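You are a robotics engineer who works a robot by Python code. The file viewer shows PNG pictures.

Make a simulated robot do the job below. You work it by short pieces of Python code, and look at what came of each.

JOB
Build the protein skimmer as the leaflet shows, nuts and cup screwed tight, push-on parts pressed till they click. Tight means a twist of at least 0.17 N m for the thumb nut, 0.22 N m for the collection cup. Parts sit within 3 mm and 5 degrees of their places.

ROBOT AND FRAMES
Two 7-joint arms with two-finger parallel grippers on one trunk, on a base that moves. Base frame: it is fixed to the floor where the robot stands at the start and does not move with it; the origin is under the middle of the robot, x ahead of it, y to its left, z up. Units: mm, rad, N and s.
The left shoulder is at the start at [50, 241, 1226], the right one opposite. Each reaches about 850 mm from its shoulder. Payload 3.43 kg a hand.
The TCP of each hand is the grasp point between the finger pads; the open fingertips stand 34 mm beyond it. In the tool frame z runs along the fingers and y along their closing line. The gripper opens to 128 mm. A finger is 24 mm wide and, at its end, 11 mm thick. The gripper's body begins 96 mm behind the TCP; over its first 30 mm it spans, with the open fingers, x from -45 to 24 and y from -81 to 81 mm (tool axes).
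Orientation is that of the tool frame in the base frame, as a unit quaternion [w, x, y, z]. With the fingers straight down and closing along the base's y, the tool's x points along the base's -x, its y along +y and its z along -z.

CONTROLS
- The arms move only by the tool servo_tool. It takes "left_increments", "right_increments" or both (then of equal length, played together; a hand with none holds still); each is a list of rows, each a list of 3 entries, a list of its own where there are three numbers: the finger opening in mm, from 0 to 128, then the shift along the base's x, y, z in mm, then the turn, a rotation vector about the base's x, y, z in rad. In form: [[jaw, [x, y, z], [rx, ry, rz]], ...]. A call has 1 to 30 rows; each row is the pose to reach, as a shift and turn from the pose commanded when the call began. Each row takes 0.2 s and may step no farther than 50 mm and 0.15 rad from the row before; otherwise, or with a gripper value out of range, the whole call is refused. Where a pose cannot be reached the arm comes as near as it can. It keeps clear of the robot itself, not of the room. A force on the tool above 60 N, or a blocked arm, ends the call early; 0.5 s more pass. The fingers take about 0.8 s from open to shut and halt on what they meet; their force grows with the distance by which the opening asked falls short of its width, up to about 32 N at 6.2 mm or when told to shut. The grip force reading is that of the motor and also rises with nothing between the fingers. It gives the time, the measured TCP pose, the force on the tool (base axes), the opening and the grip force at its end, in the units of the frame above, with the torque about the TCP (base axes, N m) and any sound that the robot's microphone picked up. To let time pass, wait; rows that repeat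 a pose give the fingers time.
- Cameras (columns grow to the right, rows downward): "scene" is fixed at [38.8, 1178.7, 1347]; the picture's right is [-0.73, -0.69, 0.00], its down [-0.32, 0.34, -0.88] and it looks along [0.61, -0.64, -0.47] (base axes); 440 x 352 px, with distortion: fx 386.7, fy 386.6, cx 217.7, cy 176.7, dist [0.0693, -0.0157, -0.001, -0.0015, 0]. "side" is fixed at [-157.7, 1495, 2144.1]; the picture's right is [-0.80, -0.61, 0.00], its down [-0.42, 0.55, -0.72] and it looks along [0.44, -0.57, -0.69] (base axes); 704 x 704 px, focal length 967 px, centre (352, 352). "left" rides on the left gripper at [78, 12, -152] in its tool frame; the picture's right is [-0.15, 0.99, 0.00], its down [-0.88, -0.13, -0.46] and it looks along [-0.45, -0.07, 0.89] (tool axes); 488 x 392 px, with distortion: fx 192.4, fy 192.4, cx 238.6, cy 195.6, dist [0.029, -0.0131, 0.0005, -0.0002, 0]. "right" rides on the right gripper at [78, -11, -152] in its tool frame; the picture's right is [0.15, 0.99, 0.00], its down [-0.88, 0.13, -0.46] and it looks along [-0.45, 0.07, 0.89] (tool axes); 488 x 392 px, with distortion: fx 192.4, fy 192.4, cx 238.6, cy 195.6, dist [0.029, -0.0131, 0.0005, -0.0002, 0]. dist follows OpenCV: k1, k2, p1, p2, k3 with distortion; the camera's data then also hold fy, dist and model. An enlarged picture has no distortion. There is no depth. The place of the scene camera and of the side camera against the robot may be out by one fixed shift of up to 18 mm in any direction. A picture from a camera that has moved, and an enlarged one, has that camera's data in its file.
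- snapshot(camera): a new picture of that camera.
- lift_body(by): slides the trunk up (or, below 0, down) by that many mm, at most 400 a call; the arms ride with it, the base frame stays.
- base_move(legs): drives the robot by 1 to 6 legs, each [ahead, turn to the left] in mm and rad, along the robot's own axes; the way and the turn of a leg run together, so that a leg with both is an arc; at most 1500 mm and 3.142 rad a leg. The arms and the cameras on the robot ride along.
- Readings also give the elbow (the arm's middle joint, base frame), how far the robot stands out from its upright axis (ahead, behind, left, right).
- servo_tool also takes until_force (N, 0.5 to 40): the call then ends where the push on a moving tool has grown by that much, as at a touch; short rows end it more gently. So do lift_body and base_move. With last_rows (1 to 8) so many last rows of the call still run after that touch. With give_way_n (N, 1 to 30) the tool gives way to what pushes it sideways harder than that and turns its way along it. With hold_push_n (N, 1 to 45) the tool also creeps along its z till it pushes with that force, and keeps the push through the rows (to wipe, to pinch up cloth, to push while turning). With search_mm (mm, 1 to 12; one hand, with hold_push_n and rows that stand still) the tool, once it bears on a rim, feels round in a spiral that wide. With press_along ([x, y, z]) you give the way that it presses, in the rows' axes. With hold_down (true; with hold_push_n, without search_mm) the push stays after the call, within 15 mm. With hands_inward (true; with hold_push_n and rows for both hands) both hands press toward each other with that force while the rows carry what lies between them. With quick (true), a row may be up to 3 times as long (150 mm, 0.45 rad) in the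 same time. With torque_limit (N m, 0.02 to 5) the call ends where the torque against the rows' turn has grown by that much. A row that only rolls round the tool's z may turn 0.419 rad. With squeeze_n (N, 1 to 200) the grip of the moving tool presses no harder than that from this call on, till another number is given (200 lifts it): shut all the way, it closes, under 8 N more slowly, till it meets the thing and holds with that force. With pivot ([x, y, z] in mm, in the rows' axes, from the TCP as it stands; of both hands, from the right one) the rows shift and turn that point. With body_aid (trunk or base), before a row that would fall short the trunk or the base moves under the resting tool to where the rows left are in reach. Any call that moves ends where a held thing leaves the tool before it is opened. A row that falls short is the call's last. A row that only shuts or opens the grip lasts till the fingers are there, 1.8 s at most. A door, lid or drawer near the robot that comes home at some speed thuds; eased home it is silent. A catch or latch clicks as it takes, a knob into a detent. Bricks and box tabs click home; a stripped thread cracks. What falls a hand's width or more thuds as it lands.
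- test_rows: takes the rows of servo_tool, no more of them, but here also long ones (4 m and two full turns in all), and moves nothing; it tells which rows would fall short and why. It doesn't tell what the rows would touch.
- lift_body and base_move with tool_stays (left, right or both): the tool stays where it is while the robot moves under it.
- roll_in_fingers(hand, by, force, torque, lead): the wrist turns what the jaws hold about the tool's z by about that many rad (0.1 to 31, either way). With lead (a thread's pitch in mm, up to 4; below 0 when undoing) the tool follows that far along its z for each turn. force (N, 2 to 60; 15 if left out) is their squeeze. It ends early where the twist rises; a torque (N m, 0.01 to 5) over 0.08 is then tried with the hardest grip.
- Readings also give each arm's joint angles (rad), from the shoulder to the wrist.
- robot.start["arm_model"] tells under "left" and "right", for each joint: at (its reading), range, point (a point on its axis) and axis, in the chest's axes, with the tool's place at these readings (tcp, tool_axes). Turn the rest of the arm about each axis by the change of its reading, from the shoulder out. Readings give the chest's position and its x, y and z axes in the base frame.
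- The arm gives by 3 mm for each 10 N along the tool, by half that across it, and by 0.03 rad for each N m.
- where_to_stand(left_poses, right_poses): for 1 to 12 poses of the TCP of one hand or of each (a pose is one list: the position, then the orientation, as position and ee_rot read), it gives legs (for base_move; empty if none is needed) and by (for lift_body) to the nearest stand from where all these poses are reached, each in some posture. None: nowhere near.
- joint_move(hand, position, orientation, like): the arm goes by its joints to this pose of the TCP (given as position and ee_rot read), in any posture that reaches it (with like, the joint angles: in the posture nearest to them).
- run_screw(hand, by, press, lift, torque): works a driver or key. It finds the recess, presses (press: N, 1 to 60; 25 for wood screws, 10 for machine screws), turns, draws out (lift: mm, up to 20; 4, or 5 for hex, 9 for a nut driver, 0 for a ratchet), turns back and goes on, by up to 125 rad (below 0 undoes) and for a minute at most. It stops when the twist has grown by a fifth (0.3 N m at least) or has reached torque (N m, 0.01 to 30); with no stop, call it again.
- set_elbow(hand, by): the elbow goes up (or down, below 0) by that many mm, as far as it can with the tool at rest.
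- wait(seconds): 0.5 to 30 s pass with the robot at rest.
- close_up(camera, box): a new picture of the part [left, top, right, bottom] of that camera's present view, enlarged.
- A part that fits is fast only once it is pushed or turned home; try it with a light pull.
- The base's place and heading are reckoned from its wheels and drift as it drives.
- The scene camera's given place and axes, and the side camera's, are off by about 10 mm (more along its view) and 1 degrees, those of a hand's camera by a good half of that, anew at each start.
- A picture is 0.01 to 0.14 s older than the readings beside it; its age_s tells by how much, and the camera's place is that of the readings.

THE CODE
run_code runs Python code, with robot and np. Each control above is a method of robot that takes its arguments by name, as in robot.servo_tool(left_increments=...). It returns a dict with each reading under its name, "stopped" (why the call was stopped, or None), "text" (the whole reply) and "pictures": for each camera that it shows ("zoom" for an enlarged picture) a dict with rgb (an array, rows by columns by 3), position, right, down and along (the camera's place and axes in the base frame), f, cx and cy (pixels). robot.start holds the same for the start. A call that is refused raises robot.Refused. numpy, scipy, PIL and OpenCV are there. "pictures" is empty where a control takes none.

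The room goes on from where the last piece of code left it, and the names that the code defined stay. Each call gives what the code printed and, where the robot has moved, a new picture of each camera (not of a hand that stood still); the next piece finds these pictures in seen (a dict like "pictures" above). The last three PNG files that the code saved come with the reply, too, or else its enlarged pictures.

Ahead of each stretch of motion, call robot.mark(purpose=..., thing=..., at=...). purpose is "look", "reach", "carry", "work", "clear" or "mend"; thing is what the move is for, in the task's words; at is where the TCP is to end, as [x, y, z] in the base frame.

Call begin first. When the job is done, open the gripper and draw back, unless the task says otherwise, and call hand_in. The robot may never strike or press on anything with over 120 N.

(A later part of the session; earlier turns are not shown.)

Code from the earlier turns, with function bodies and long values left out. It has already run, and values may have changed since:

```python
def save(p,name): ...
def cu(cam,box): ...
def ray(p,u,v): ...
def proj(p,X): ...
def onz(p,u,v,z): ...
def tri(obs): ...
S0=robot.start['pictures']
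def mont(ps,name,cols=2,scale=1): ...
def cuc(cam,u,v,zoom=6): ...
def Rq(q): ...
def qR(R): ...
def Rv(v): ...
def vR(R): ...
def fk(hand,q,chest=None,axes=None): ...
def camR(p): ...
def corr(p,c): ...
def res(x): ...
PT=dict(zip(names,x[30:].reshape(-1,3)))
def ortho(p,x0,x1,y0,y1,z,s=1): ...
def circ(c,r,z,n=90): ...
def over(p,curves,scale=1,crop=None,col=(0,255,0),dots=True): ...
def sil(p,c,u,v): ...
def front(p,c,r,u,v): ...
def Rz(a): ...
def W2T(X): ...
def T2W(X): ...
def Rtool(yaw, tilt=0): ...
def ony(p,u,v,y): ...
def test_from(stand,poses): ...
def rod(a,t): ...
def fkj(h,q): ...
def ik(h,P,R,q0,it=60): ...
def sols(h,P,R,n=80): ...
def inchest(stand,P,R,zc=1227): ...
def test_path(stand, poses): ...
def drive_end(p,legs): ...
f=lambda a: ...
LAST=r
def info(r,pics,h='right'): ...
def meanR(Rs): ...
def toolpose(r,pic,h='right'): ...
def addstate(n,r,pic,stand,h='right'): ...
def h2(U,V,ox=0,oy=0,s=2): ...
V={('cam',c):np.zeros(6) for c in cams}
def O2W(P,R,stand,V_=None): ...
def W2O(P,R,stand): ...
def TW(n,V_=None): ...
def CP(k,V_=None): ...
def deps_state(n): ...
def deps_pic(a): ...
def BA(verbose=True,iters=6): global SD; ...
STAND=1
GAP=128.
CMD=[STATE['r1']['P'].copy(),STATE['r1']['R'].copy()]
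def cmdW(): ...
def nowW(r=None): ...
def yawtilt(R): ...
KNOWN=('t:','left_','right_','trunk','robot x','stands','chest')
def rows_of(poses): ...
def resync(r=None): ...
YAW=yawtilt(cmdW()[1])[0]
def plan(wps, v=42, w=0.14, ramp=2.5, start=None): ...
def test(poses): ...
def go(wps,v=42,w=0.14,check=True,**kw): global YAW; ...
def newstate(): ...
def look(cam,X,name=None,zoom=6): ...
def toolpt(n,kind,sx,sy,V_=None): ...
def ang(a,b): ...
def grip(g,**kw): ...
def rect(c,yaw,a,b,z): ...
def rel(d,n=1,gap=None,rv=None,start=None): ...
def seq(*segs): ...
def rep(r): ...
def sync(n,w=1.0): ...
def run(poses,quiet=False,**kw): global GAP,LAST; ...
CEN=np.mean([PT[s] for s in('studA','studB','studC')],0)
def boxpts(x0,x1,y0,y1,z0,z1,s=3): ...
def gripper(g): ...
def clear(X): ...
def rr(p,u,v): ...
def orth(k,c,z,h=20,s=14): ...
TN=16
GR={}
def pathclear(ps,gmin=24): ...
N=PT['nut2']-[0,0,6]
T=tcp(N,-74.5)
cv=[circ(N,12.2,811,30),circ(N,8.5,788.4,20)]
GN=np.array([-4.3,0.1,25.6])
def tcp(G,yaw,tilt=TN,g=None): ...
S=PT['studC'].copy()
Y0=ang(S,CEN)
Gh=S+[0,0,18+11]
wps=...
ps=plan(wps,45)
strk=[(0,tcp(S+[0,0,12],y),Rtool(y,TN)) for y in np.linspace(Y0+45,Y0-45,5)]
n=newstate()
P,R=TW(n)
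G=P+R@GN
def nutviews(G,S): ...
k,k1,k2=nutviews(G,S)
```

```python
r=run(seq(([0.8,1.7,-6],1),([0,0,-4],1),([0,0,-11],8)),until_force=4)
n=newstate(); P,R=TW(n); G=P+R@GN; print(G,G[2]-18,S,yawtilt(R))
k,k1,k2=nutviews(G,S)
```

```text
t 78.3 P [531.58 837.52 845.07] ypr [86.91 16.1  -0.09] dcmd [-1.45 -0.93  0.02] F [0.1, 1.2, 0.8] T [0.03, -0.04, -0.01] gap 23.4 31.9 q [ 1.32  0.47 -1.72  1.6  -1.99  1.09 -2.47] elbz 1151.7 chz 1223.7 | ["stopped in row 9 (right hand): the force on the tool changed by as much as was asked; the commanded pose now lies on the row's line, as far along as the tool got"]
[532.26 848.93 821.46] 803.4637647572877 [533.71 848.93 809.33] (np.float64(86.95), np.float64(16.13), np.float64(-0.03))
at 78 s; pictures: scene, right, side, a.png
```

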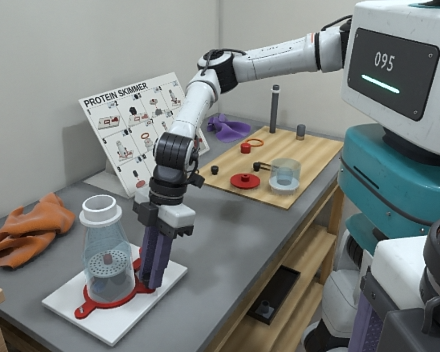

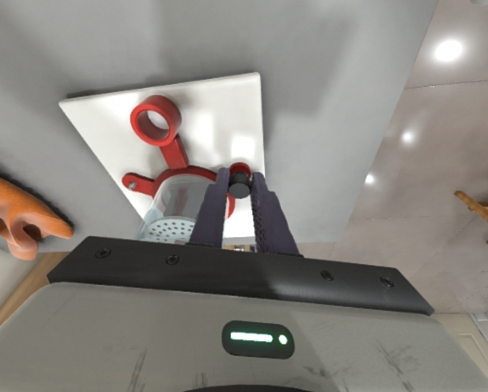

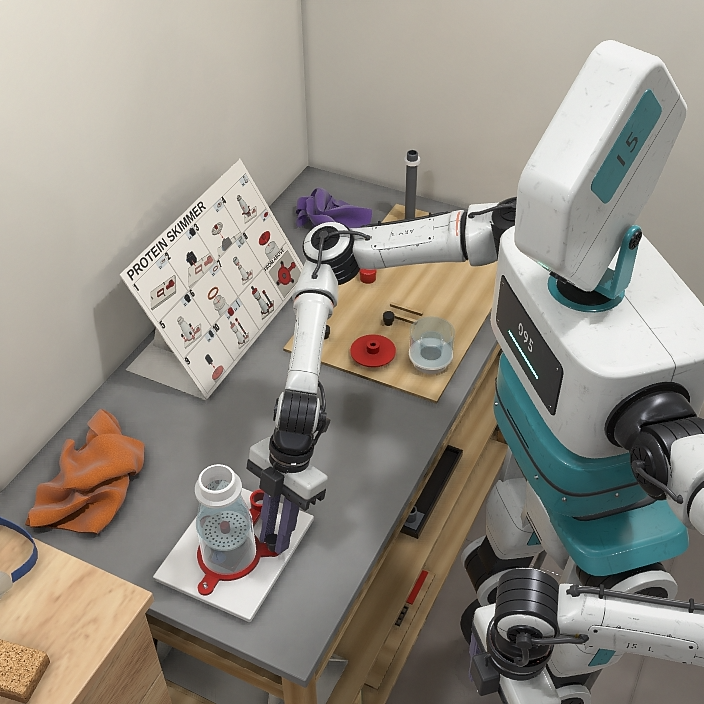

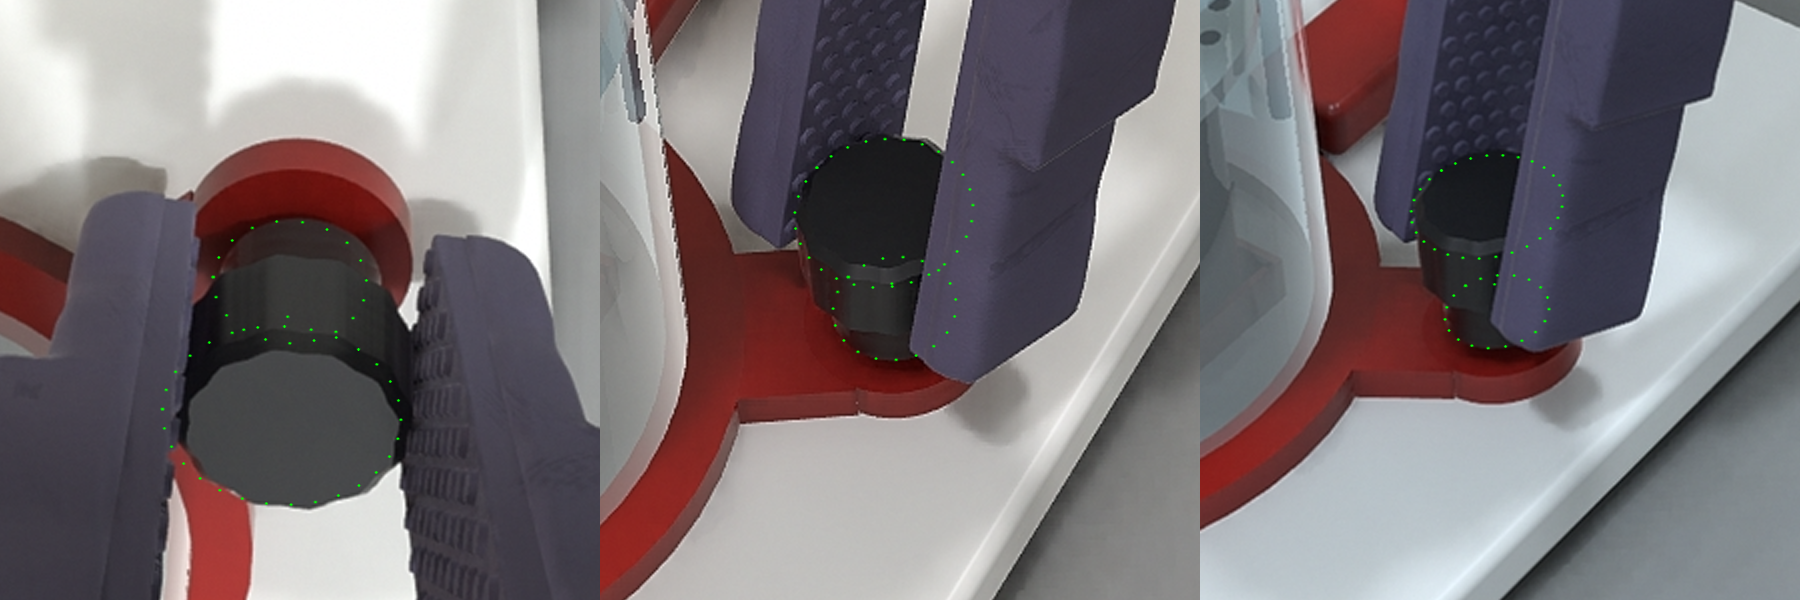

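```python
def axial(r,g=None):
    P,R=toolpose(r,None); F=np.array(r['right_ft_force']); T=np.array(r['right_wrist_torque'])
    return T+np.cross(-(R@(GN if g is None else g))/1000,F)
def turnrows(steps,g=None,quiet=False,**kw):
    # steps: (gap, shift (world), degrees) cumulative, about the vertical through tool point g
    global LAST,GAP,YAW
    g=GN if g is None else g; Rs=Rz(V[('stand',STAND)][2]); piv=CMD[1]@g; G=CMD[0]+piv; R0=CMD[1].copy()
    rows=[[float(a),(Rs.T@np.array(d,float)).tolist(),[0,0,float(np.radians(t))]] for a,d,t in steps]
    r=robot.servo_tool(right_increments=rows,pivot=piv.tolist(),**kw); LAST=r; GAP=steps[-1][0]
    d=np.array(rows[-1][1]); t=rows[-1][2][2]
    if r['stopped']:
        tm=vR(toolpose(r,None)[1]@R0.T)[2]; ts=np.r_[0,[x[2][2] for x in rows]]; ds=np.vstack([[0,0,0]]+[x[1] for x in rows])
        tm+=2*np.pi*round((t/2-tm)/(2*np.pi))
        d=ds[np.argmin(abs(ts-tm))]; t=tm
    CMD[1]=Rz(t)@R0; CMD[0]=G+d-CMD[1]@g; YAW+=np.degrees(t)
    P,R=nowW(r); Pc,Rc=cmdW()
    if not quiet: print('t',r['t'],'turned',round(np.degrees(t),1),'G',P+R@g,'Gcmd',Pc+Rc@g,'ypr',np.array(yawtilt(R)),'F',r['right_ft_force'],'T',axial(r,g),'gap',r['right_finger_gap'],r['right_finger_force'],[l for l in r['text'].split('\n') if not l.startswith(KNOWN+('right joints allow',))])
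    return r
def prof_(n,ramp=2):
    k=np.arange(n); sp=np.minimum(1,np.minimum(k+1,n-k)/ramp); return np.cumsum(sp)/sp.sum()
robot.mark(purpose='work',thing='thumb nut',at=tcp(S+[0,0,10],Y0-45).tolist())
r=turnrows([(0,[-0.3*f,-0.3*f,-1.5*min(1,f*5)-0.3*f],-90*f) for f in prof_(12)],torque_limit=0.2)
n=newstate(); P,R=TW(n); G=P+R@GN; print(G,G[2]-18,S,yawtilt(R))
k,k1,k2=nutviews(G,S)
```

```text
t 81.0 turned -90.0 G [532.93 849.   821.73] Gcmd [533.21 849.33 819.83] ypr [-3.22 16.18 -0.05] F [1.9, 1.9, 3.1] T [-0.06  0.09  0.01] gap 23.4 32.1 []
[533.42 848.9  821.55] 803.5525687628774 [533.71 848.93 809.33] (np.float64(-3.19), np.float64(16.23), np.float64(-0.02))
at 81 s; pictures: scene, right, side, a.png
```

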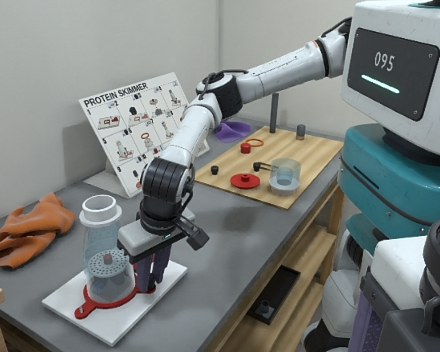

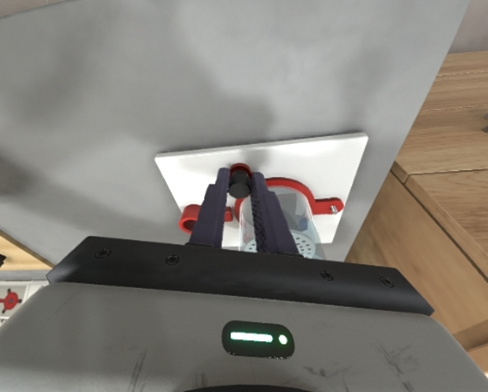

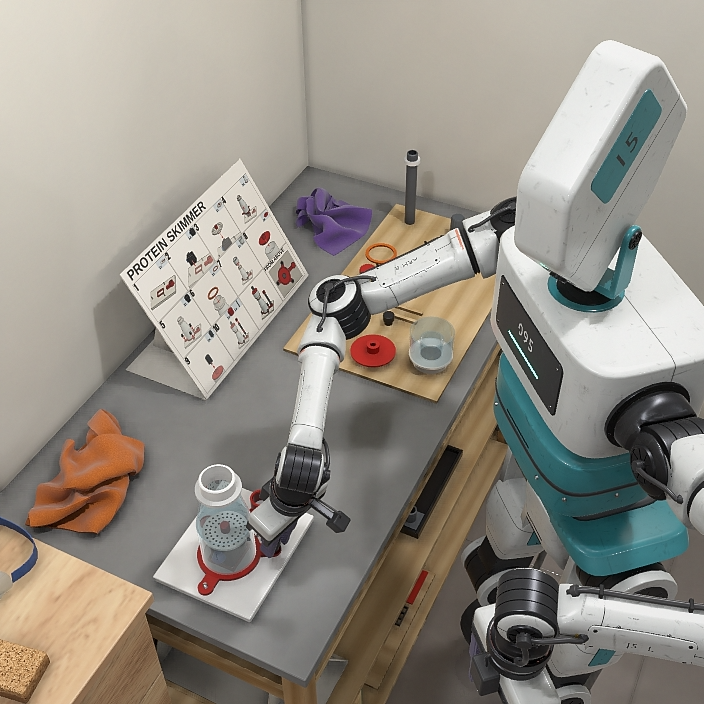

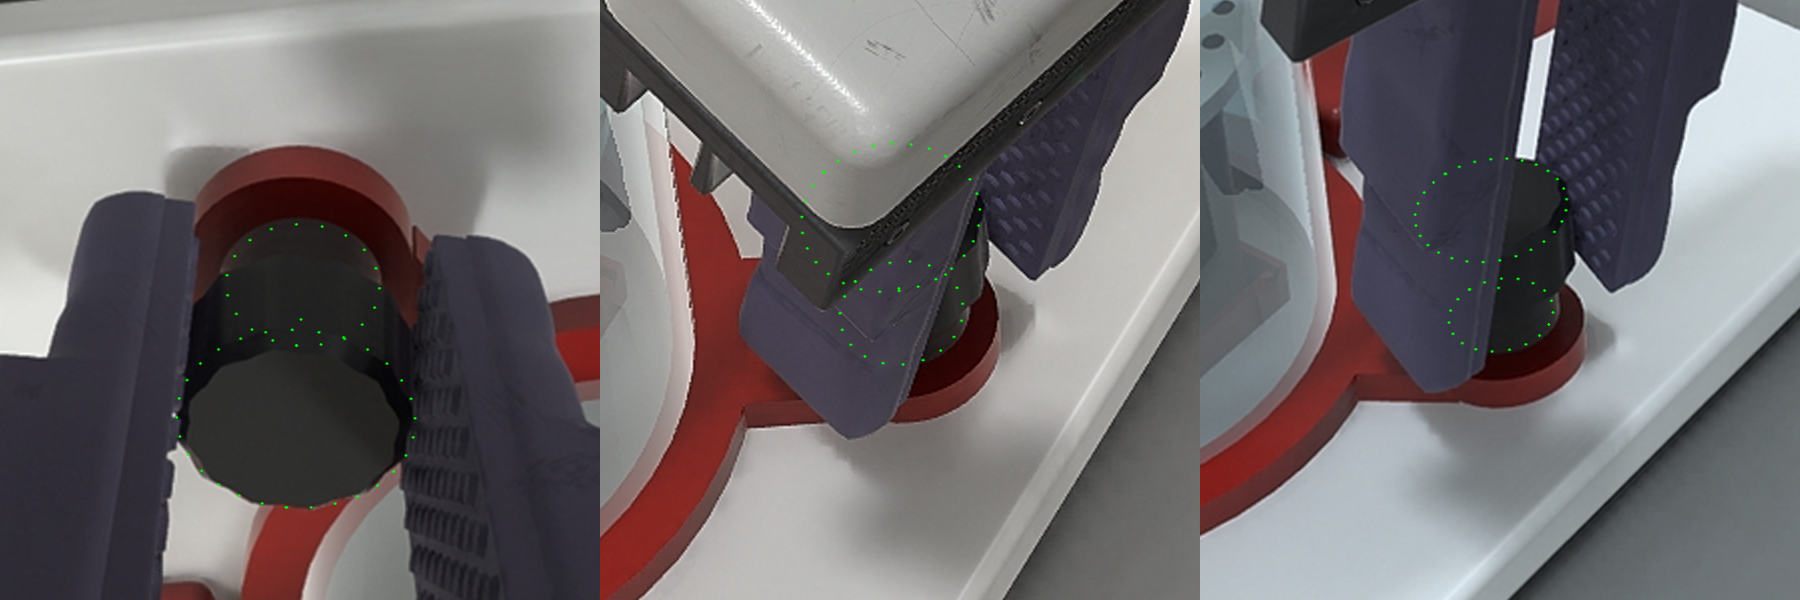

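```python
def back(deg=90,op=31,up=1.3,dxy=(0,0),g=None,quiet=False):
    m=int(np.ceil(np.radians(abs(deg))/0.148))+1
    st_=[(0,[0,0,up],0)]*(1 if up else 0)+[(op,[0,0,up],0)]+[(op,[dxy[0]*f,dxy[1]*f,up],deg*f) for f in prof_(m)]+[(0,[dxy[0],dxy[1],up],deg)]
    return turnrows(st_,g,quiet)
def fwd(deg=90,push=1.3,lead=0.25,tl=0.2,g=None,m=None):
    m=m or int(np.ceil(np.radians(abs(deg))/0.148))+1
    return turnrows([(0,[0,0,-push*min(1,f*6)-lead*f],-deg*f) for f in prof_(m)],g,torque_limit=tl)
def peek(cam,X,cv,h=200,s=2):
    u,v=proj(CP(dict(S0[cam],cam=cam)),X); p=cuc(cam,u,v); return over(CP(p),cv,s,(X,h))
ims=[]; cv=[circ(S,12.2,826,30),circ(S,8.5,800.3,20)]
for i in range(3):
    r=back()
    if r['stopped']: break
    ims.append(peek('scene',S,cv,250,3))
    r=fwd()
    if r['stopped']: break
mont(ims,'a.png',3)
```

```text
t 85.2 turned 90.0 G [533.01 849.62 821.4 ] Gcmd [533.21 849.33 821.13] ypr [87.   15.96 -0.33] F [0.5, -0.4, 0.5] T [-0.02 -0.01  0.02] gap 23.4 31.5 []
t 87.9 turned -90.0 G [533.21 848.49 821.62] Gcmd [533.21 849.33 819.58] ypr [-2.93 16.47 -0.19] F [3.8, -0.2, 4.7] T [0.01 0.12 0.07] gap 23.4 31.5 []
t 91.9 turned 90.0 G [532.71 849.56 820.46] Gcmd [533.21 849.33 820.88] ypr [86.78 15.99 -0.17] F [-1.3, 0.0, 0.2] T [-0.   -0.01  0.02] gap 23.4 31.6 []
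t 94.7 turned -90.0 G [534.4  847.68 819.32] Gcmd [533.21 849.33 819.33] ypr [-3.26 16.36 -0.2 ] F [4.0, 0.4, 1.2] T [-0.03  0.16  0.03] gap 23.4 32.2 []
t 98.7 turned 90.0 G [533.26 849.46 819.95] Gcmd [533.21 849.33 820.63] ypr [87.12 16.13 -0.3 ] F [0.3, -0.6, 0.6] T [0.05 0.04 0.03] gap 23.4 32.0 []
t 101.4 turned -90.0 G [534.89 848.31 820.35] Gcmd [533.21 849.33 819.08] ypr [-2.92 16.43 -0.25] F [2.8, -0.3, 1.5] T [-0.22  0.01  0.  ] gap 23.4 31.8 []
at 101 s; pictures: scene, side, a.png
```

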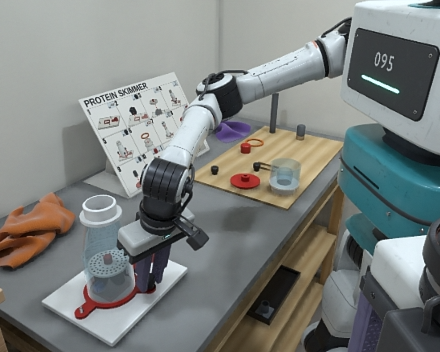

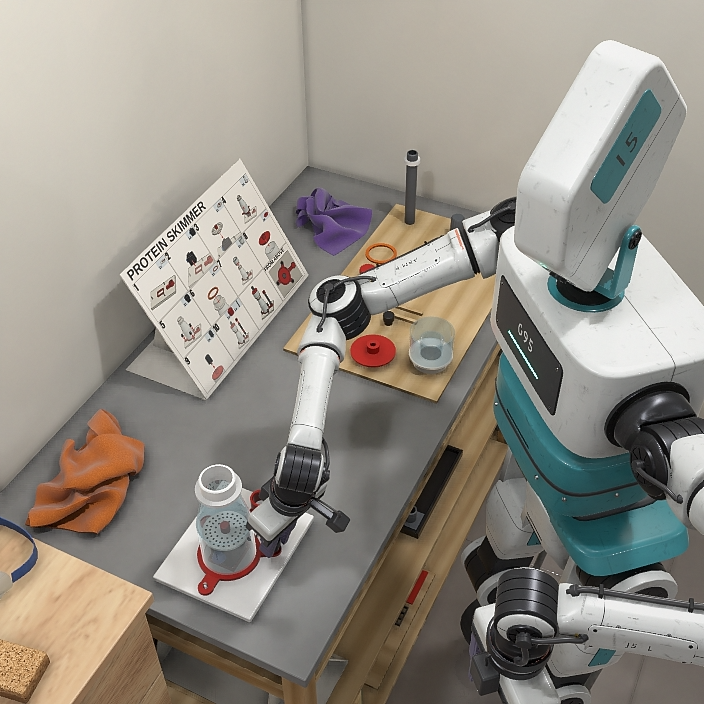

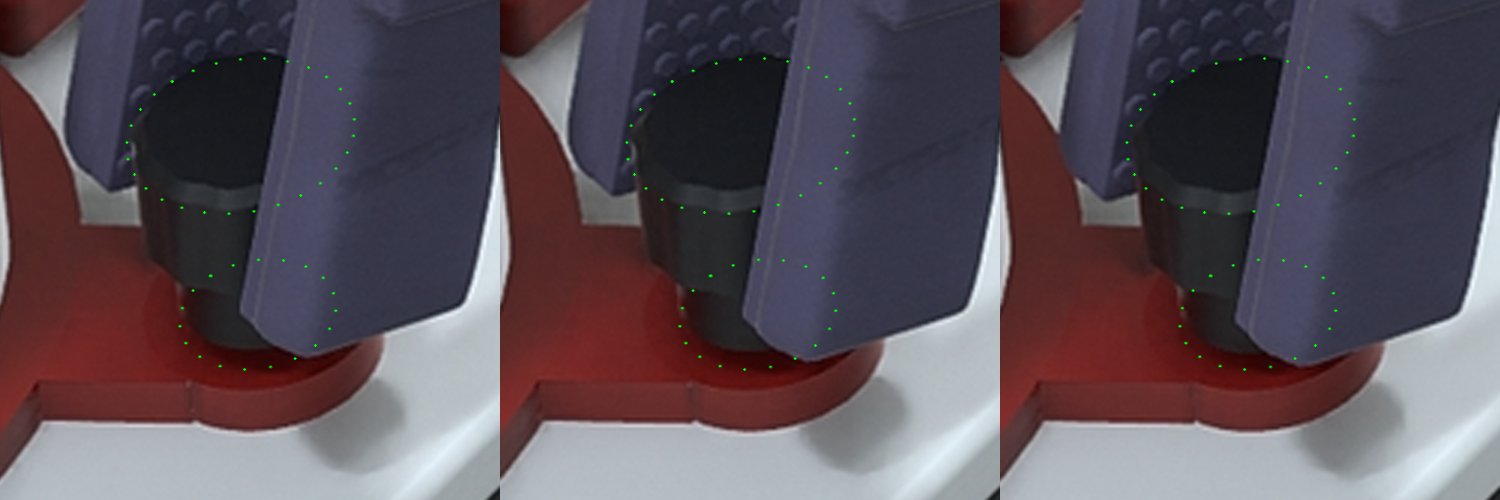

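```python
def back(deg=90,op=31,up=1.0,dxy=(0,0),g=None,quiet=False,**kw):
    m=int(np.ceil(np.radians(abs(deg))/0.148))+1
    st_=[(op,[0,0,0],0)]+[(op,[dxy[0]*f,dxy[1]*f,up*f],deg*f) for f in prof_(m)]+[(0,[dxy[0],dxy[1],up],deg)]
    return turnrows(st_,g,quiet,**kw)
def fwd(deg=90,push=1.0,lead=0.25,tl=0.12,g=None,m=None,dxy=(0,0)):
    m=m or int(np.ceil(np.radians(abs(deg))/0.148))+1
    return turnrows([(0,[dxy[0]*f,dxy[1]*f,-push*min(1,f*6)-lead*f],-deg*f) for f in prof_(m)],g,torque_limit=tl)
ims=[]
for i in range(9):
    r=back(dxy=(-.4*(i>0),0),squeeze_n=13,up=1.3 if i==0 else 1.0)
    if r['stopped']: break
    ims.append(peek('scene',S,cv,250,3))
    r=fwd(dxy=(.4,0))
    if r['stopped'] or axial(r)[2]>0.13: break
mont(ims,'a.png',3)
```

```text
t 106.1 turned 90.0 G [533.05 848.15 821.15] Gcmd [533.21 849.33 820.38] ypr [87.13 16.24 -0.18] F [-0.8, -0.3, 0.0] T [ 0.01 -0.02 -0.01] gap 24.1 11.1 []
t 108.8 turned -90.0 G [533.93 849.08 820.17] Gcmd [533.61 849.33 819.13] ypr [-2.9  16.01 -0.27] F [-1.4, 0.0, 0.4] T [0.02 0.   0.04] gap 24.1 11.0 []
t 113.0 turned 90.0 G [533.4  848.48 821.4 ] Gcmd [533.21 849.33 820.13] ypr [86.99 16.22 -0.14] F [-0.4, 0.3, -0.2] T [-0.02  0.    0.03] gap 24.1 10.4 []
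t 115.7 turned -90.0 G [533.87 848.65 820.65] Gcmd [533.61 849.33 818.88] ypr [-3.08 16.27 -0.18] F [0.9, -1.0, 3.6] T [ 0.03  0.04 -0.02] gap 24.1 10.9 []
t 120.0 turned 90.0 G [533.17 848.83 820.75] Gcmd [533.21 849.33 819.88] ypr [86.9  16.02 -0.06] F [-0.2, 0.3, -0.1] T [ 0.   -0.01 -0.  ] gap 24.1 11.3 []
t 122.8 turned -90.0 G [533.63 847.55 819.6 ] Gcmd [533.61 849.33 818.63] ypr [-3.1 16.1 -0.3] F [0.5, 0.6, 2.3] T [-0.07 -0.03 -0.03] gap 24.1 11.3 []
t 127.3 turned 90.0 G [533.5  848.58 818.91] Gcmd [533.21 849.33 819.63] ypr [86.84 16.12 -0.38] F [0.2, 0.1, 0.4] T [ 0.02  0.   -0.03] gap 24.1 11.2 []
t 130.0 turned -90.0 G [534.18 848.19 819.84] Gcmd [533.61 849.33 818.38] ypr [-3.21 16.14 -0.27] F [0.8, -0.2, 4.0] T [0.01 0.06 0.03] gap 24.1 11.0 []
t 134.5 turned 90.0 G [533.84 849.23 819.35] Gcmd [533.21 849.33 819.38] ypr [87.   16.09 -0.32] F [-0.5, -0.1, -0.1] T [-0.01  0.01 -0.02] gap 24.1 11.3 []
t 137.3 turned -90.0 G [533.08 848.43 818.63] Gcmd [533.61 849.33 818.13] ypr [-3.09 16.12 -0.09] F [1.3, 0.6, 1.3] T [0.03 0.08 0.04] gap 24.2 11.2 []
t 141.8 turned 90.0 G [533.69 848.95 819.45] Gcmd [533.21 849.33 819.13] ypr [87.2  15.93 -0.26] F [0.5, 0.7, 0.7] T [ 0.02 -0.02  0.01] gap 24.2 11.2 []
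t 144.6 turned -90.0 G [535.21 848.42 819.3 ] Gcmd [533.61 849.33 817.88] ypr [-3.28 16.32 -0.33] F [0.9, -1.4, 3.3] T [0.02 0.06 0.01] gap 24.2 11.5 []
t 148.9 turned 90.0 G [533.84 849.12 818.95] Gcmd [533.21 849.33 818.88] ypr [87.04 16.02 -0.29] F [0.9, -0.6, -0.6] T [ 0.04  0.03 -0.03] gap 23.9 10.1 []
t 152.0 turned -90.0 G [534.17 849.11 818.58] Gcmd [533.61 849.33 817.63] ypr [-3.03 16.29 -0.14] F [1.3, 0.7, 0.4] T [-0.03  0.02  0.02] gap 23.9 12.8 []
t 156.6 turned 90.0 G [532.67 850.37 819.68] Gcmd [533.21 849.33 818.63] ypr [86.91 16.02 -0.21] F [0.5, 0.5, 0.3] T [-0.07  0.01  0.03] gap 23.9 10.7 []
t 159.6 turned -90.0 G [533.76 848.52 818.78] Gcmd [533.61 849.33 817.38] ypr [-3.33 16.51 -0.06] F [2.7, 0.8, 2.6] T [-0.01  0.02  0.01] gap 23.8 10.5 []
t 164.1 turned 90.0 G [533.88 849.52 819.72] Gcmd [533.21 849.33 818.38] ypr [87.01 16.03 -0.14] F [-0.9, -0.2, 0.6] T [-0.01 -0.05 -0.01] gap 23.8 11.1 []
t 165.9 turned -22.4 G [533.37 848.58 818.63] Gcmd [533.3  849.33 817.32] ypr [64.66 16.33 -0.26] F [0.0, 0.2, 0.6] T [ 0.07  0.   -0.05] gap 23.6 11.1 ['stopped in row 4 (right hand): the torque grew by the amount asked; the commanded pose is now the measured one']
at 166 s; pictures: scene, right, side, a.png
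```

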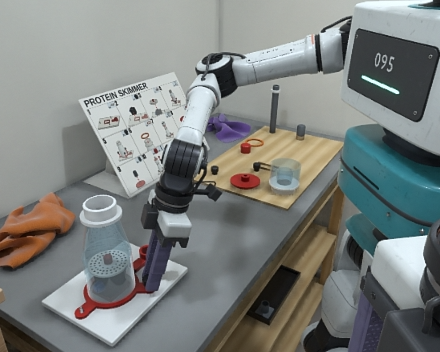

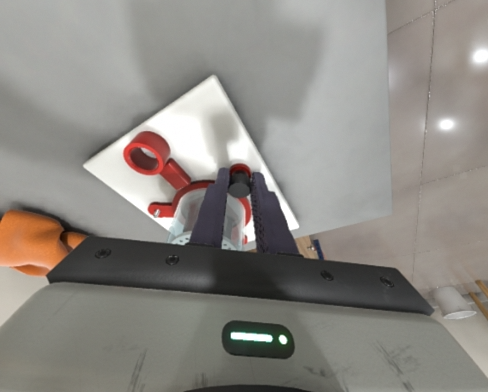

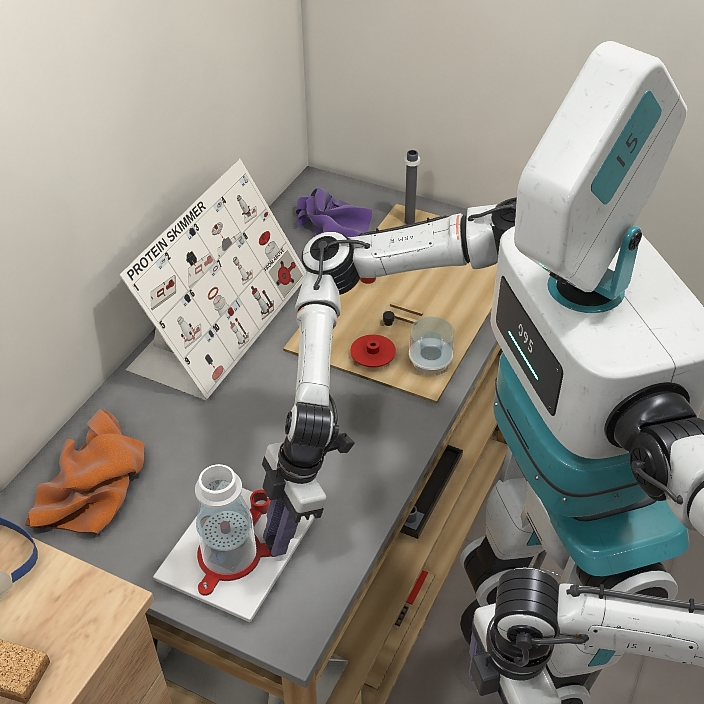

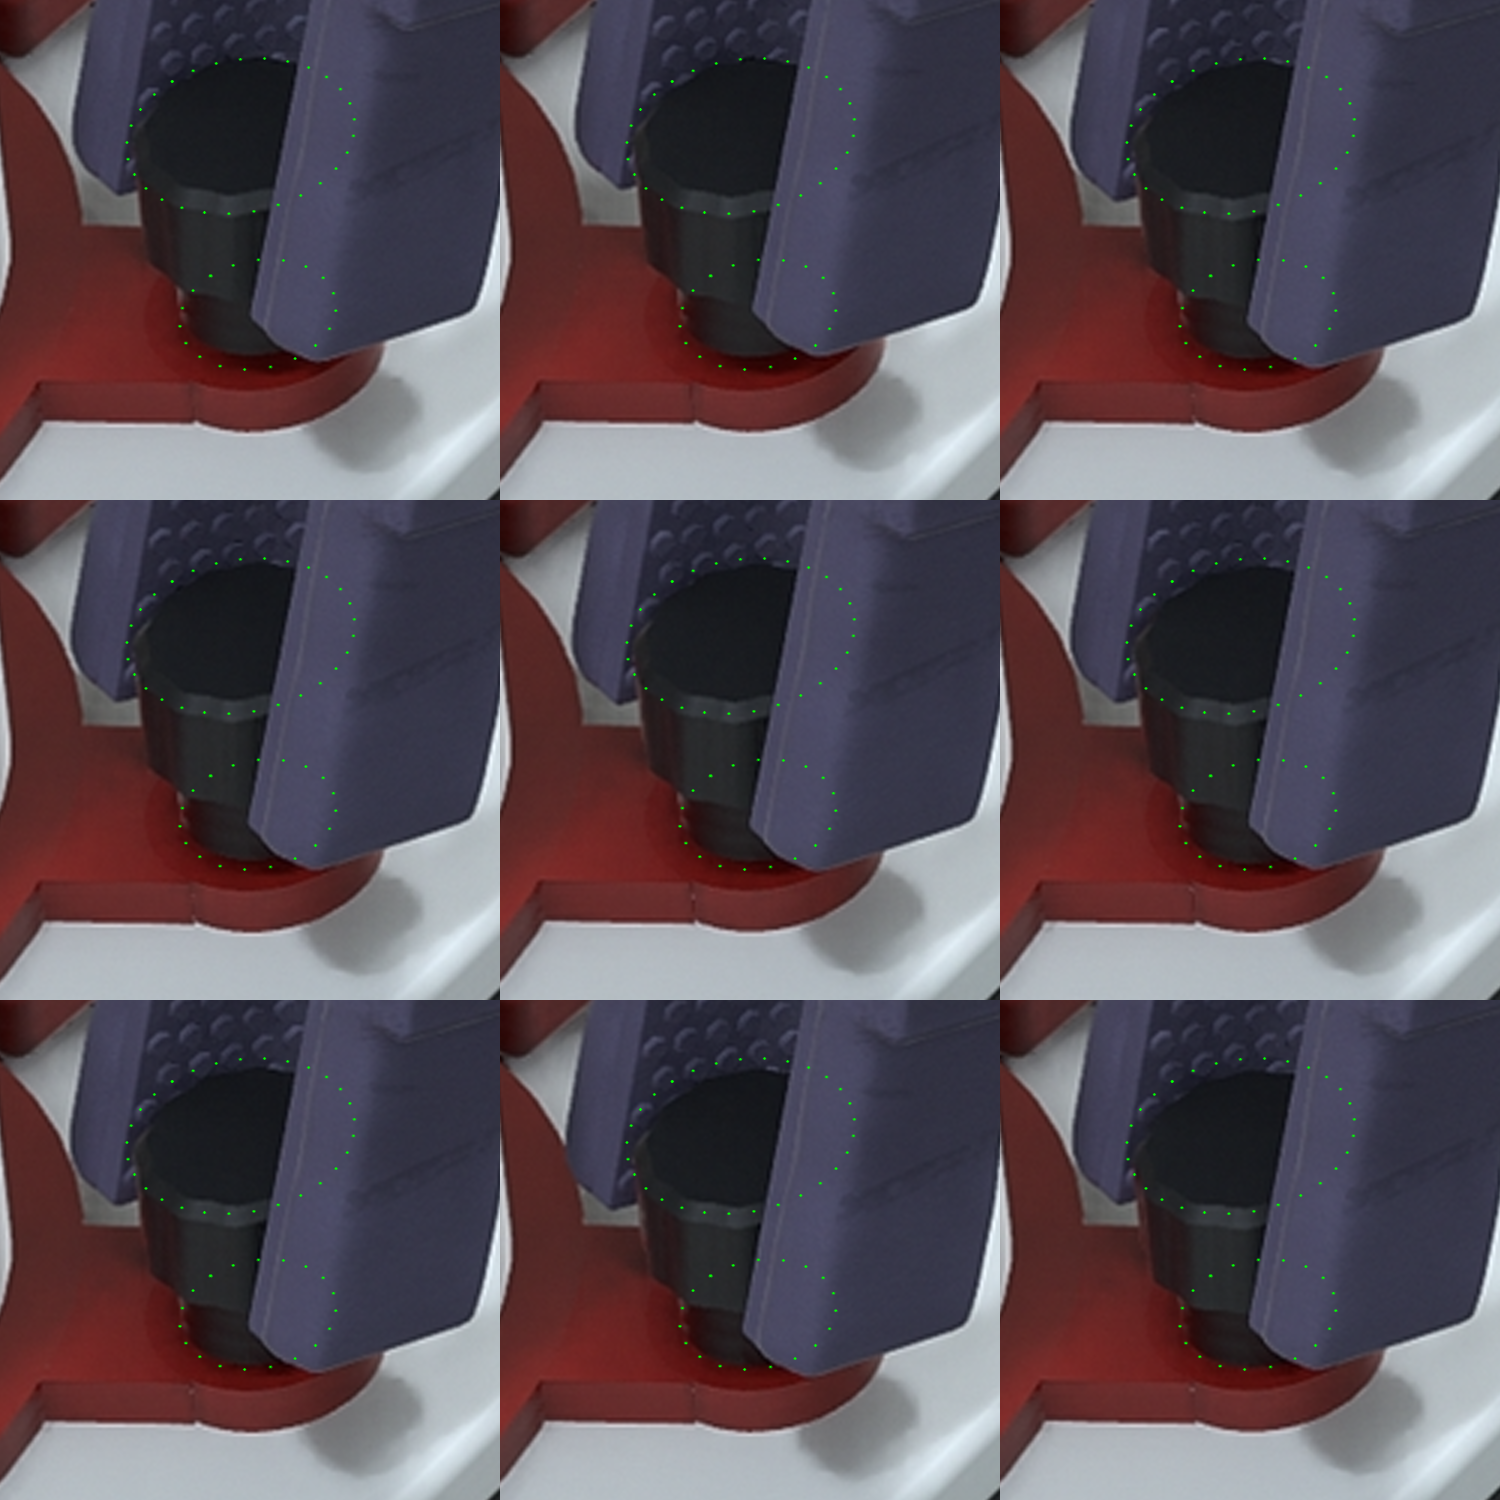

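```python
resync()
r=turnrows([(0,[0,0,0],0)]*2,squeeze_n=200)
im0=peek('scene',S,cv,250,3)
r=turnrows([(0,[0,0,-min(1.5,0.5*(i+1))],-1.5*(i+1)) for i in range(28)],torque_limit=0.27)
im1=peek('scene',S,cv,250,3)
n=newstate(); k=look('right',S+[0,0,10],'a',5); k1=look('side',[*CEN[:2],830],'p',4.5)
mont([im0,im1,over(CP(k),cv,2,(S+[0,0,10],250))],'a.png',3); mont([over(CP(k1),[np.array(list(PT.values()))],1)],'b.png',1)
```

```text
t 166.4 turned 0.0 G [533.7  848.85 819.13] Gcmd [533.37 848.58 818.63] ypr [64.71 16.38 -0.28] F [0.3, -0.5, 0.4] T [0.05 0.01 0.03] gap 22.9 29.7 []
t 171.5 turned -12.5 G [534.38 848.89 819.12] Gcmd [533.37 848.58 817.13] ypr [52.11 16.41 -0.42] F [0.2, -0.1, 0.3] T [-0.17 -0.05 -0.03] gap 22.9 30.8 ['stopped in row 10 (right hand): the torque grew by the amount asked; the commanded pose is now the measured one']
at 172 s; pictures: scene, right, side, a.png, b.png
```

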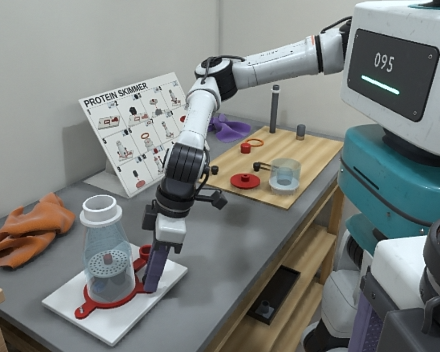

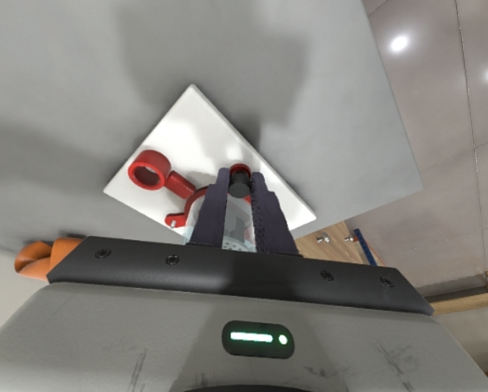

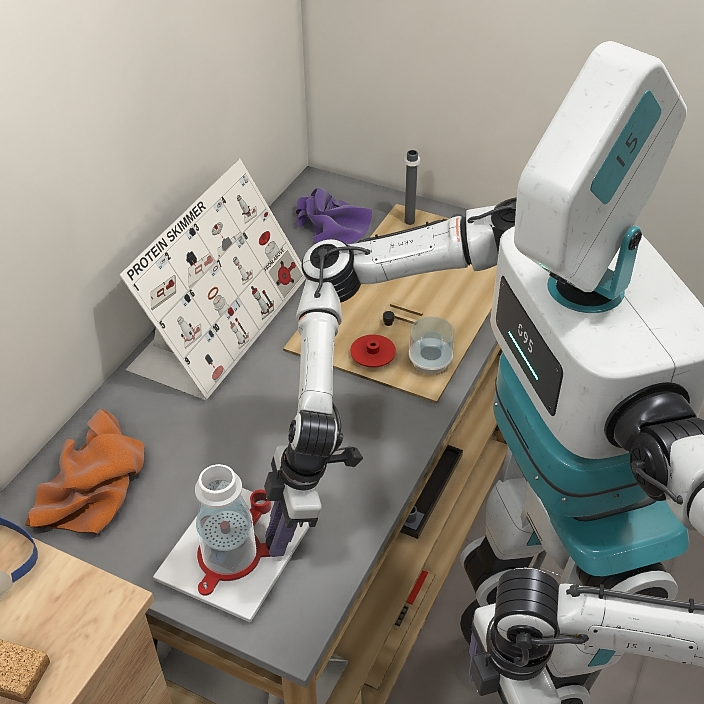

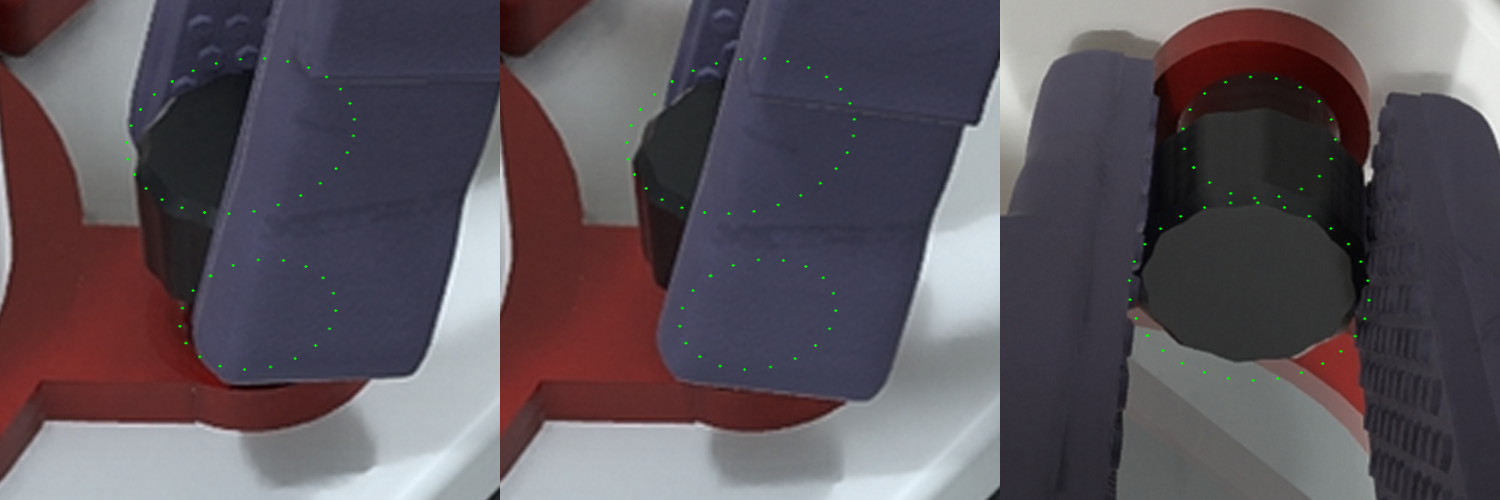

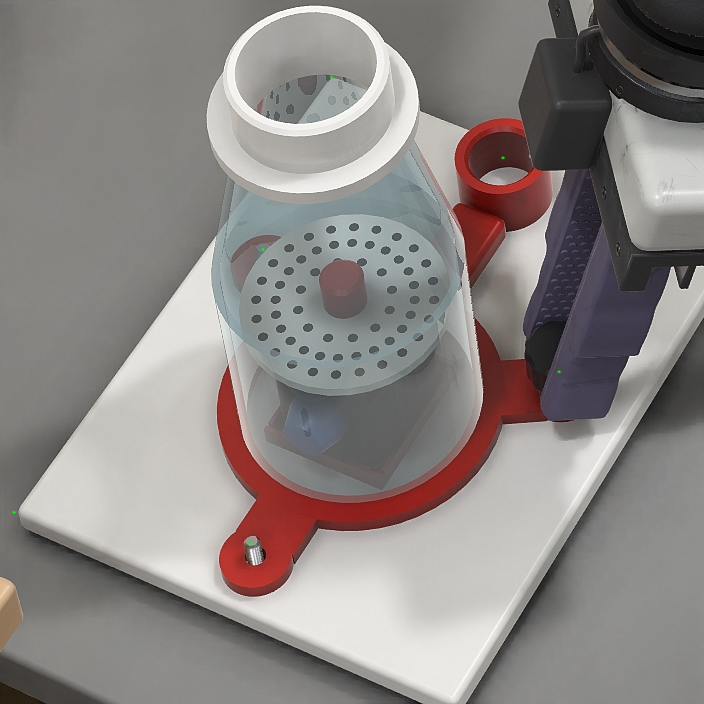

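```python
resync()
r=turnrows([(0,[0,0,-0.5],-1.0),(0,[0,0,-1],-2.0)])
print(r['right_wrist_torque'])
s_=robot.snapshot(camera='right'); print({k:v for k,v in s_.items() if k!='pictures'})
```

```text
t 172.2 turned -2.0 G [534.45 849.11 819.12] Gcmd [534.38 848.89 818.12] ypr [51.2  16.5  -0.36] F [1.0, -1.0, 1.0] T [0.07 0.16 0.31] gap 22.9 30.3 []
[0.06, 0.13, 0.29]
{'stopped': None, 'text': 'taken', 'taken': ''}
at 172 s; pictures: scene, side
```

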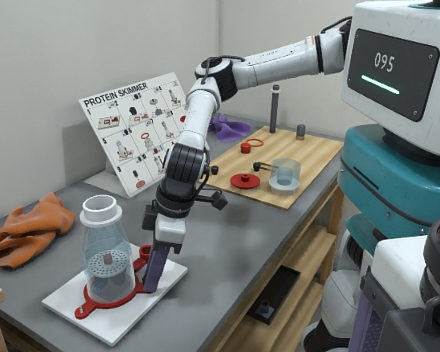

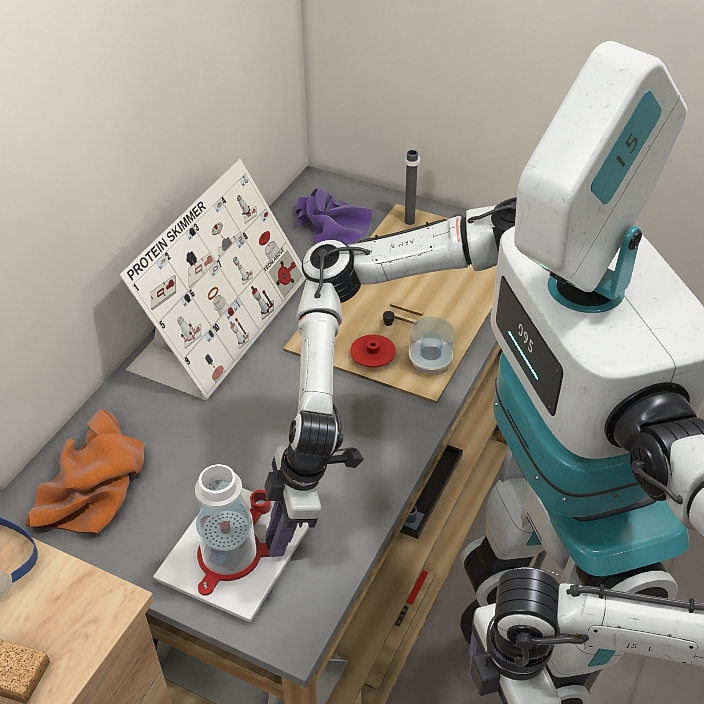

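```python
pl=robot.snapshot(camera='left')['pictures']['left']; print('stool leg',onz(pl,433,46,0))
robot.mark(purpose='clear',thing='thumb nut',at=(cmdW()[0]+[-15,-25,45]).tolist())
turnrows([(36,[0,0,0],0)])
GN=np.array([-4.5,0,25.]); N=PT['nut3']-[0,0,6]
robot.mark(purpose='reach',thing='thumb nut',at=tcp(N,-88).tolist())
P=cmdW()[0]
wps=[(P+[-8,-14,32],YAW,TN,38),([560,700,925],25,TN,40),([690,400,925],-65,TN,42),(tcp(N+[0,0,32],-88),-88,TN,42)]
ps=plan(wps,46); print(YAW,pathclear(ps))
go(wps,v=46)
n=newstate(); P,R=TW(n); print(P+R@GN,N,yawtilt(R))
k=look('right',N,'a',3); k1=look('side',[*CEN[:2],830],'p',4.5); k2=look('scene',[*CEN[:2],830],'p',3.3)
cv=[np.array(list(PT.values())),circ(N,12.2,811,30)]
mont([over(CP(k),cv,2)],'a.png',1); mont([over(CP(k1),cv,1),over(CP(k2),cv,2)],'b.png')
```

```text
stool leg [-865.22 1463.78    0.  ]
t 172.9 turned 0.0 G [533.67 848.59 817.98] Gcmd [534.38 848.89 818.12] ypr [50.59 16.39 -0.37] F [0.3, -1.2, -0.4] T [ 0.05 -0.01  0.  ] gap 36.1 0.1 []
50.11041893223654 [25.6, 43.4, 59.8, 82.6, 110.9, 137.3, 156.3, 177.5, 999, 999, 999, 999, 999, 999, 999, 999, 999, 999, 999, 999, 999]
t 177.7 P [718.08 284.13 860.26] ypr [-87.41  16.15  -0.21] dcmd [-0.03  0.14 -0.88] F [-0.3, 0.0, -0.2] T [0.04, -0.02, -0.02] gap 42.1 0.2 q [ 1.18  1.91 -1.77  2.09 -1.88  1.27 -0.4 ] elbz 1248.8 chz 1221.3 | []
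[718.42 272.78 837.83] [718.5  272.78 806.35] (np.float64(-87.4), np.float64(16.14), np.float64(-0.15))
at 178 s; pictures: scene, right, side, a.png, b.png
```

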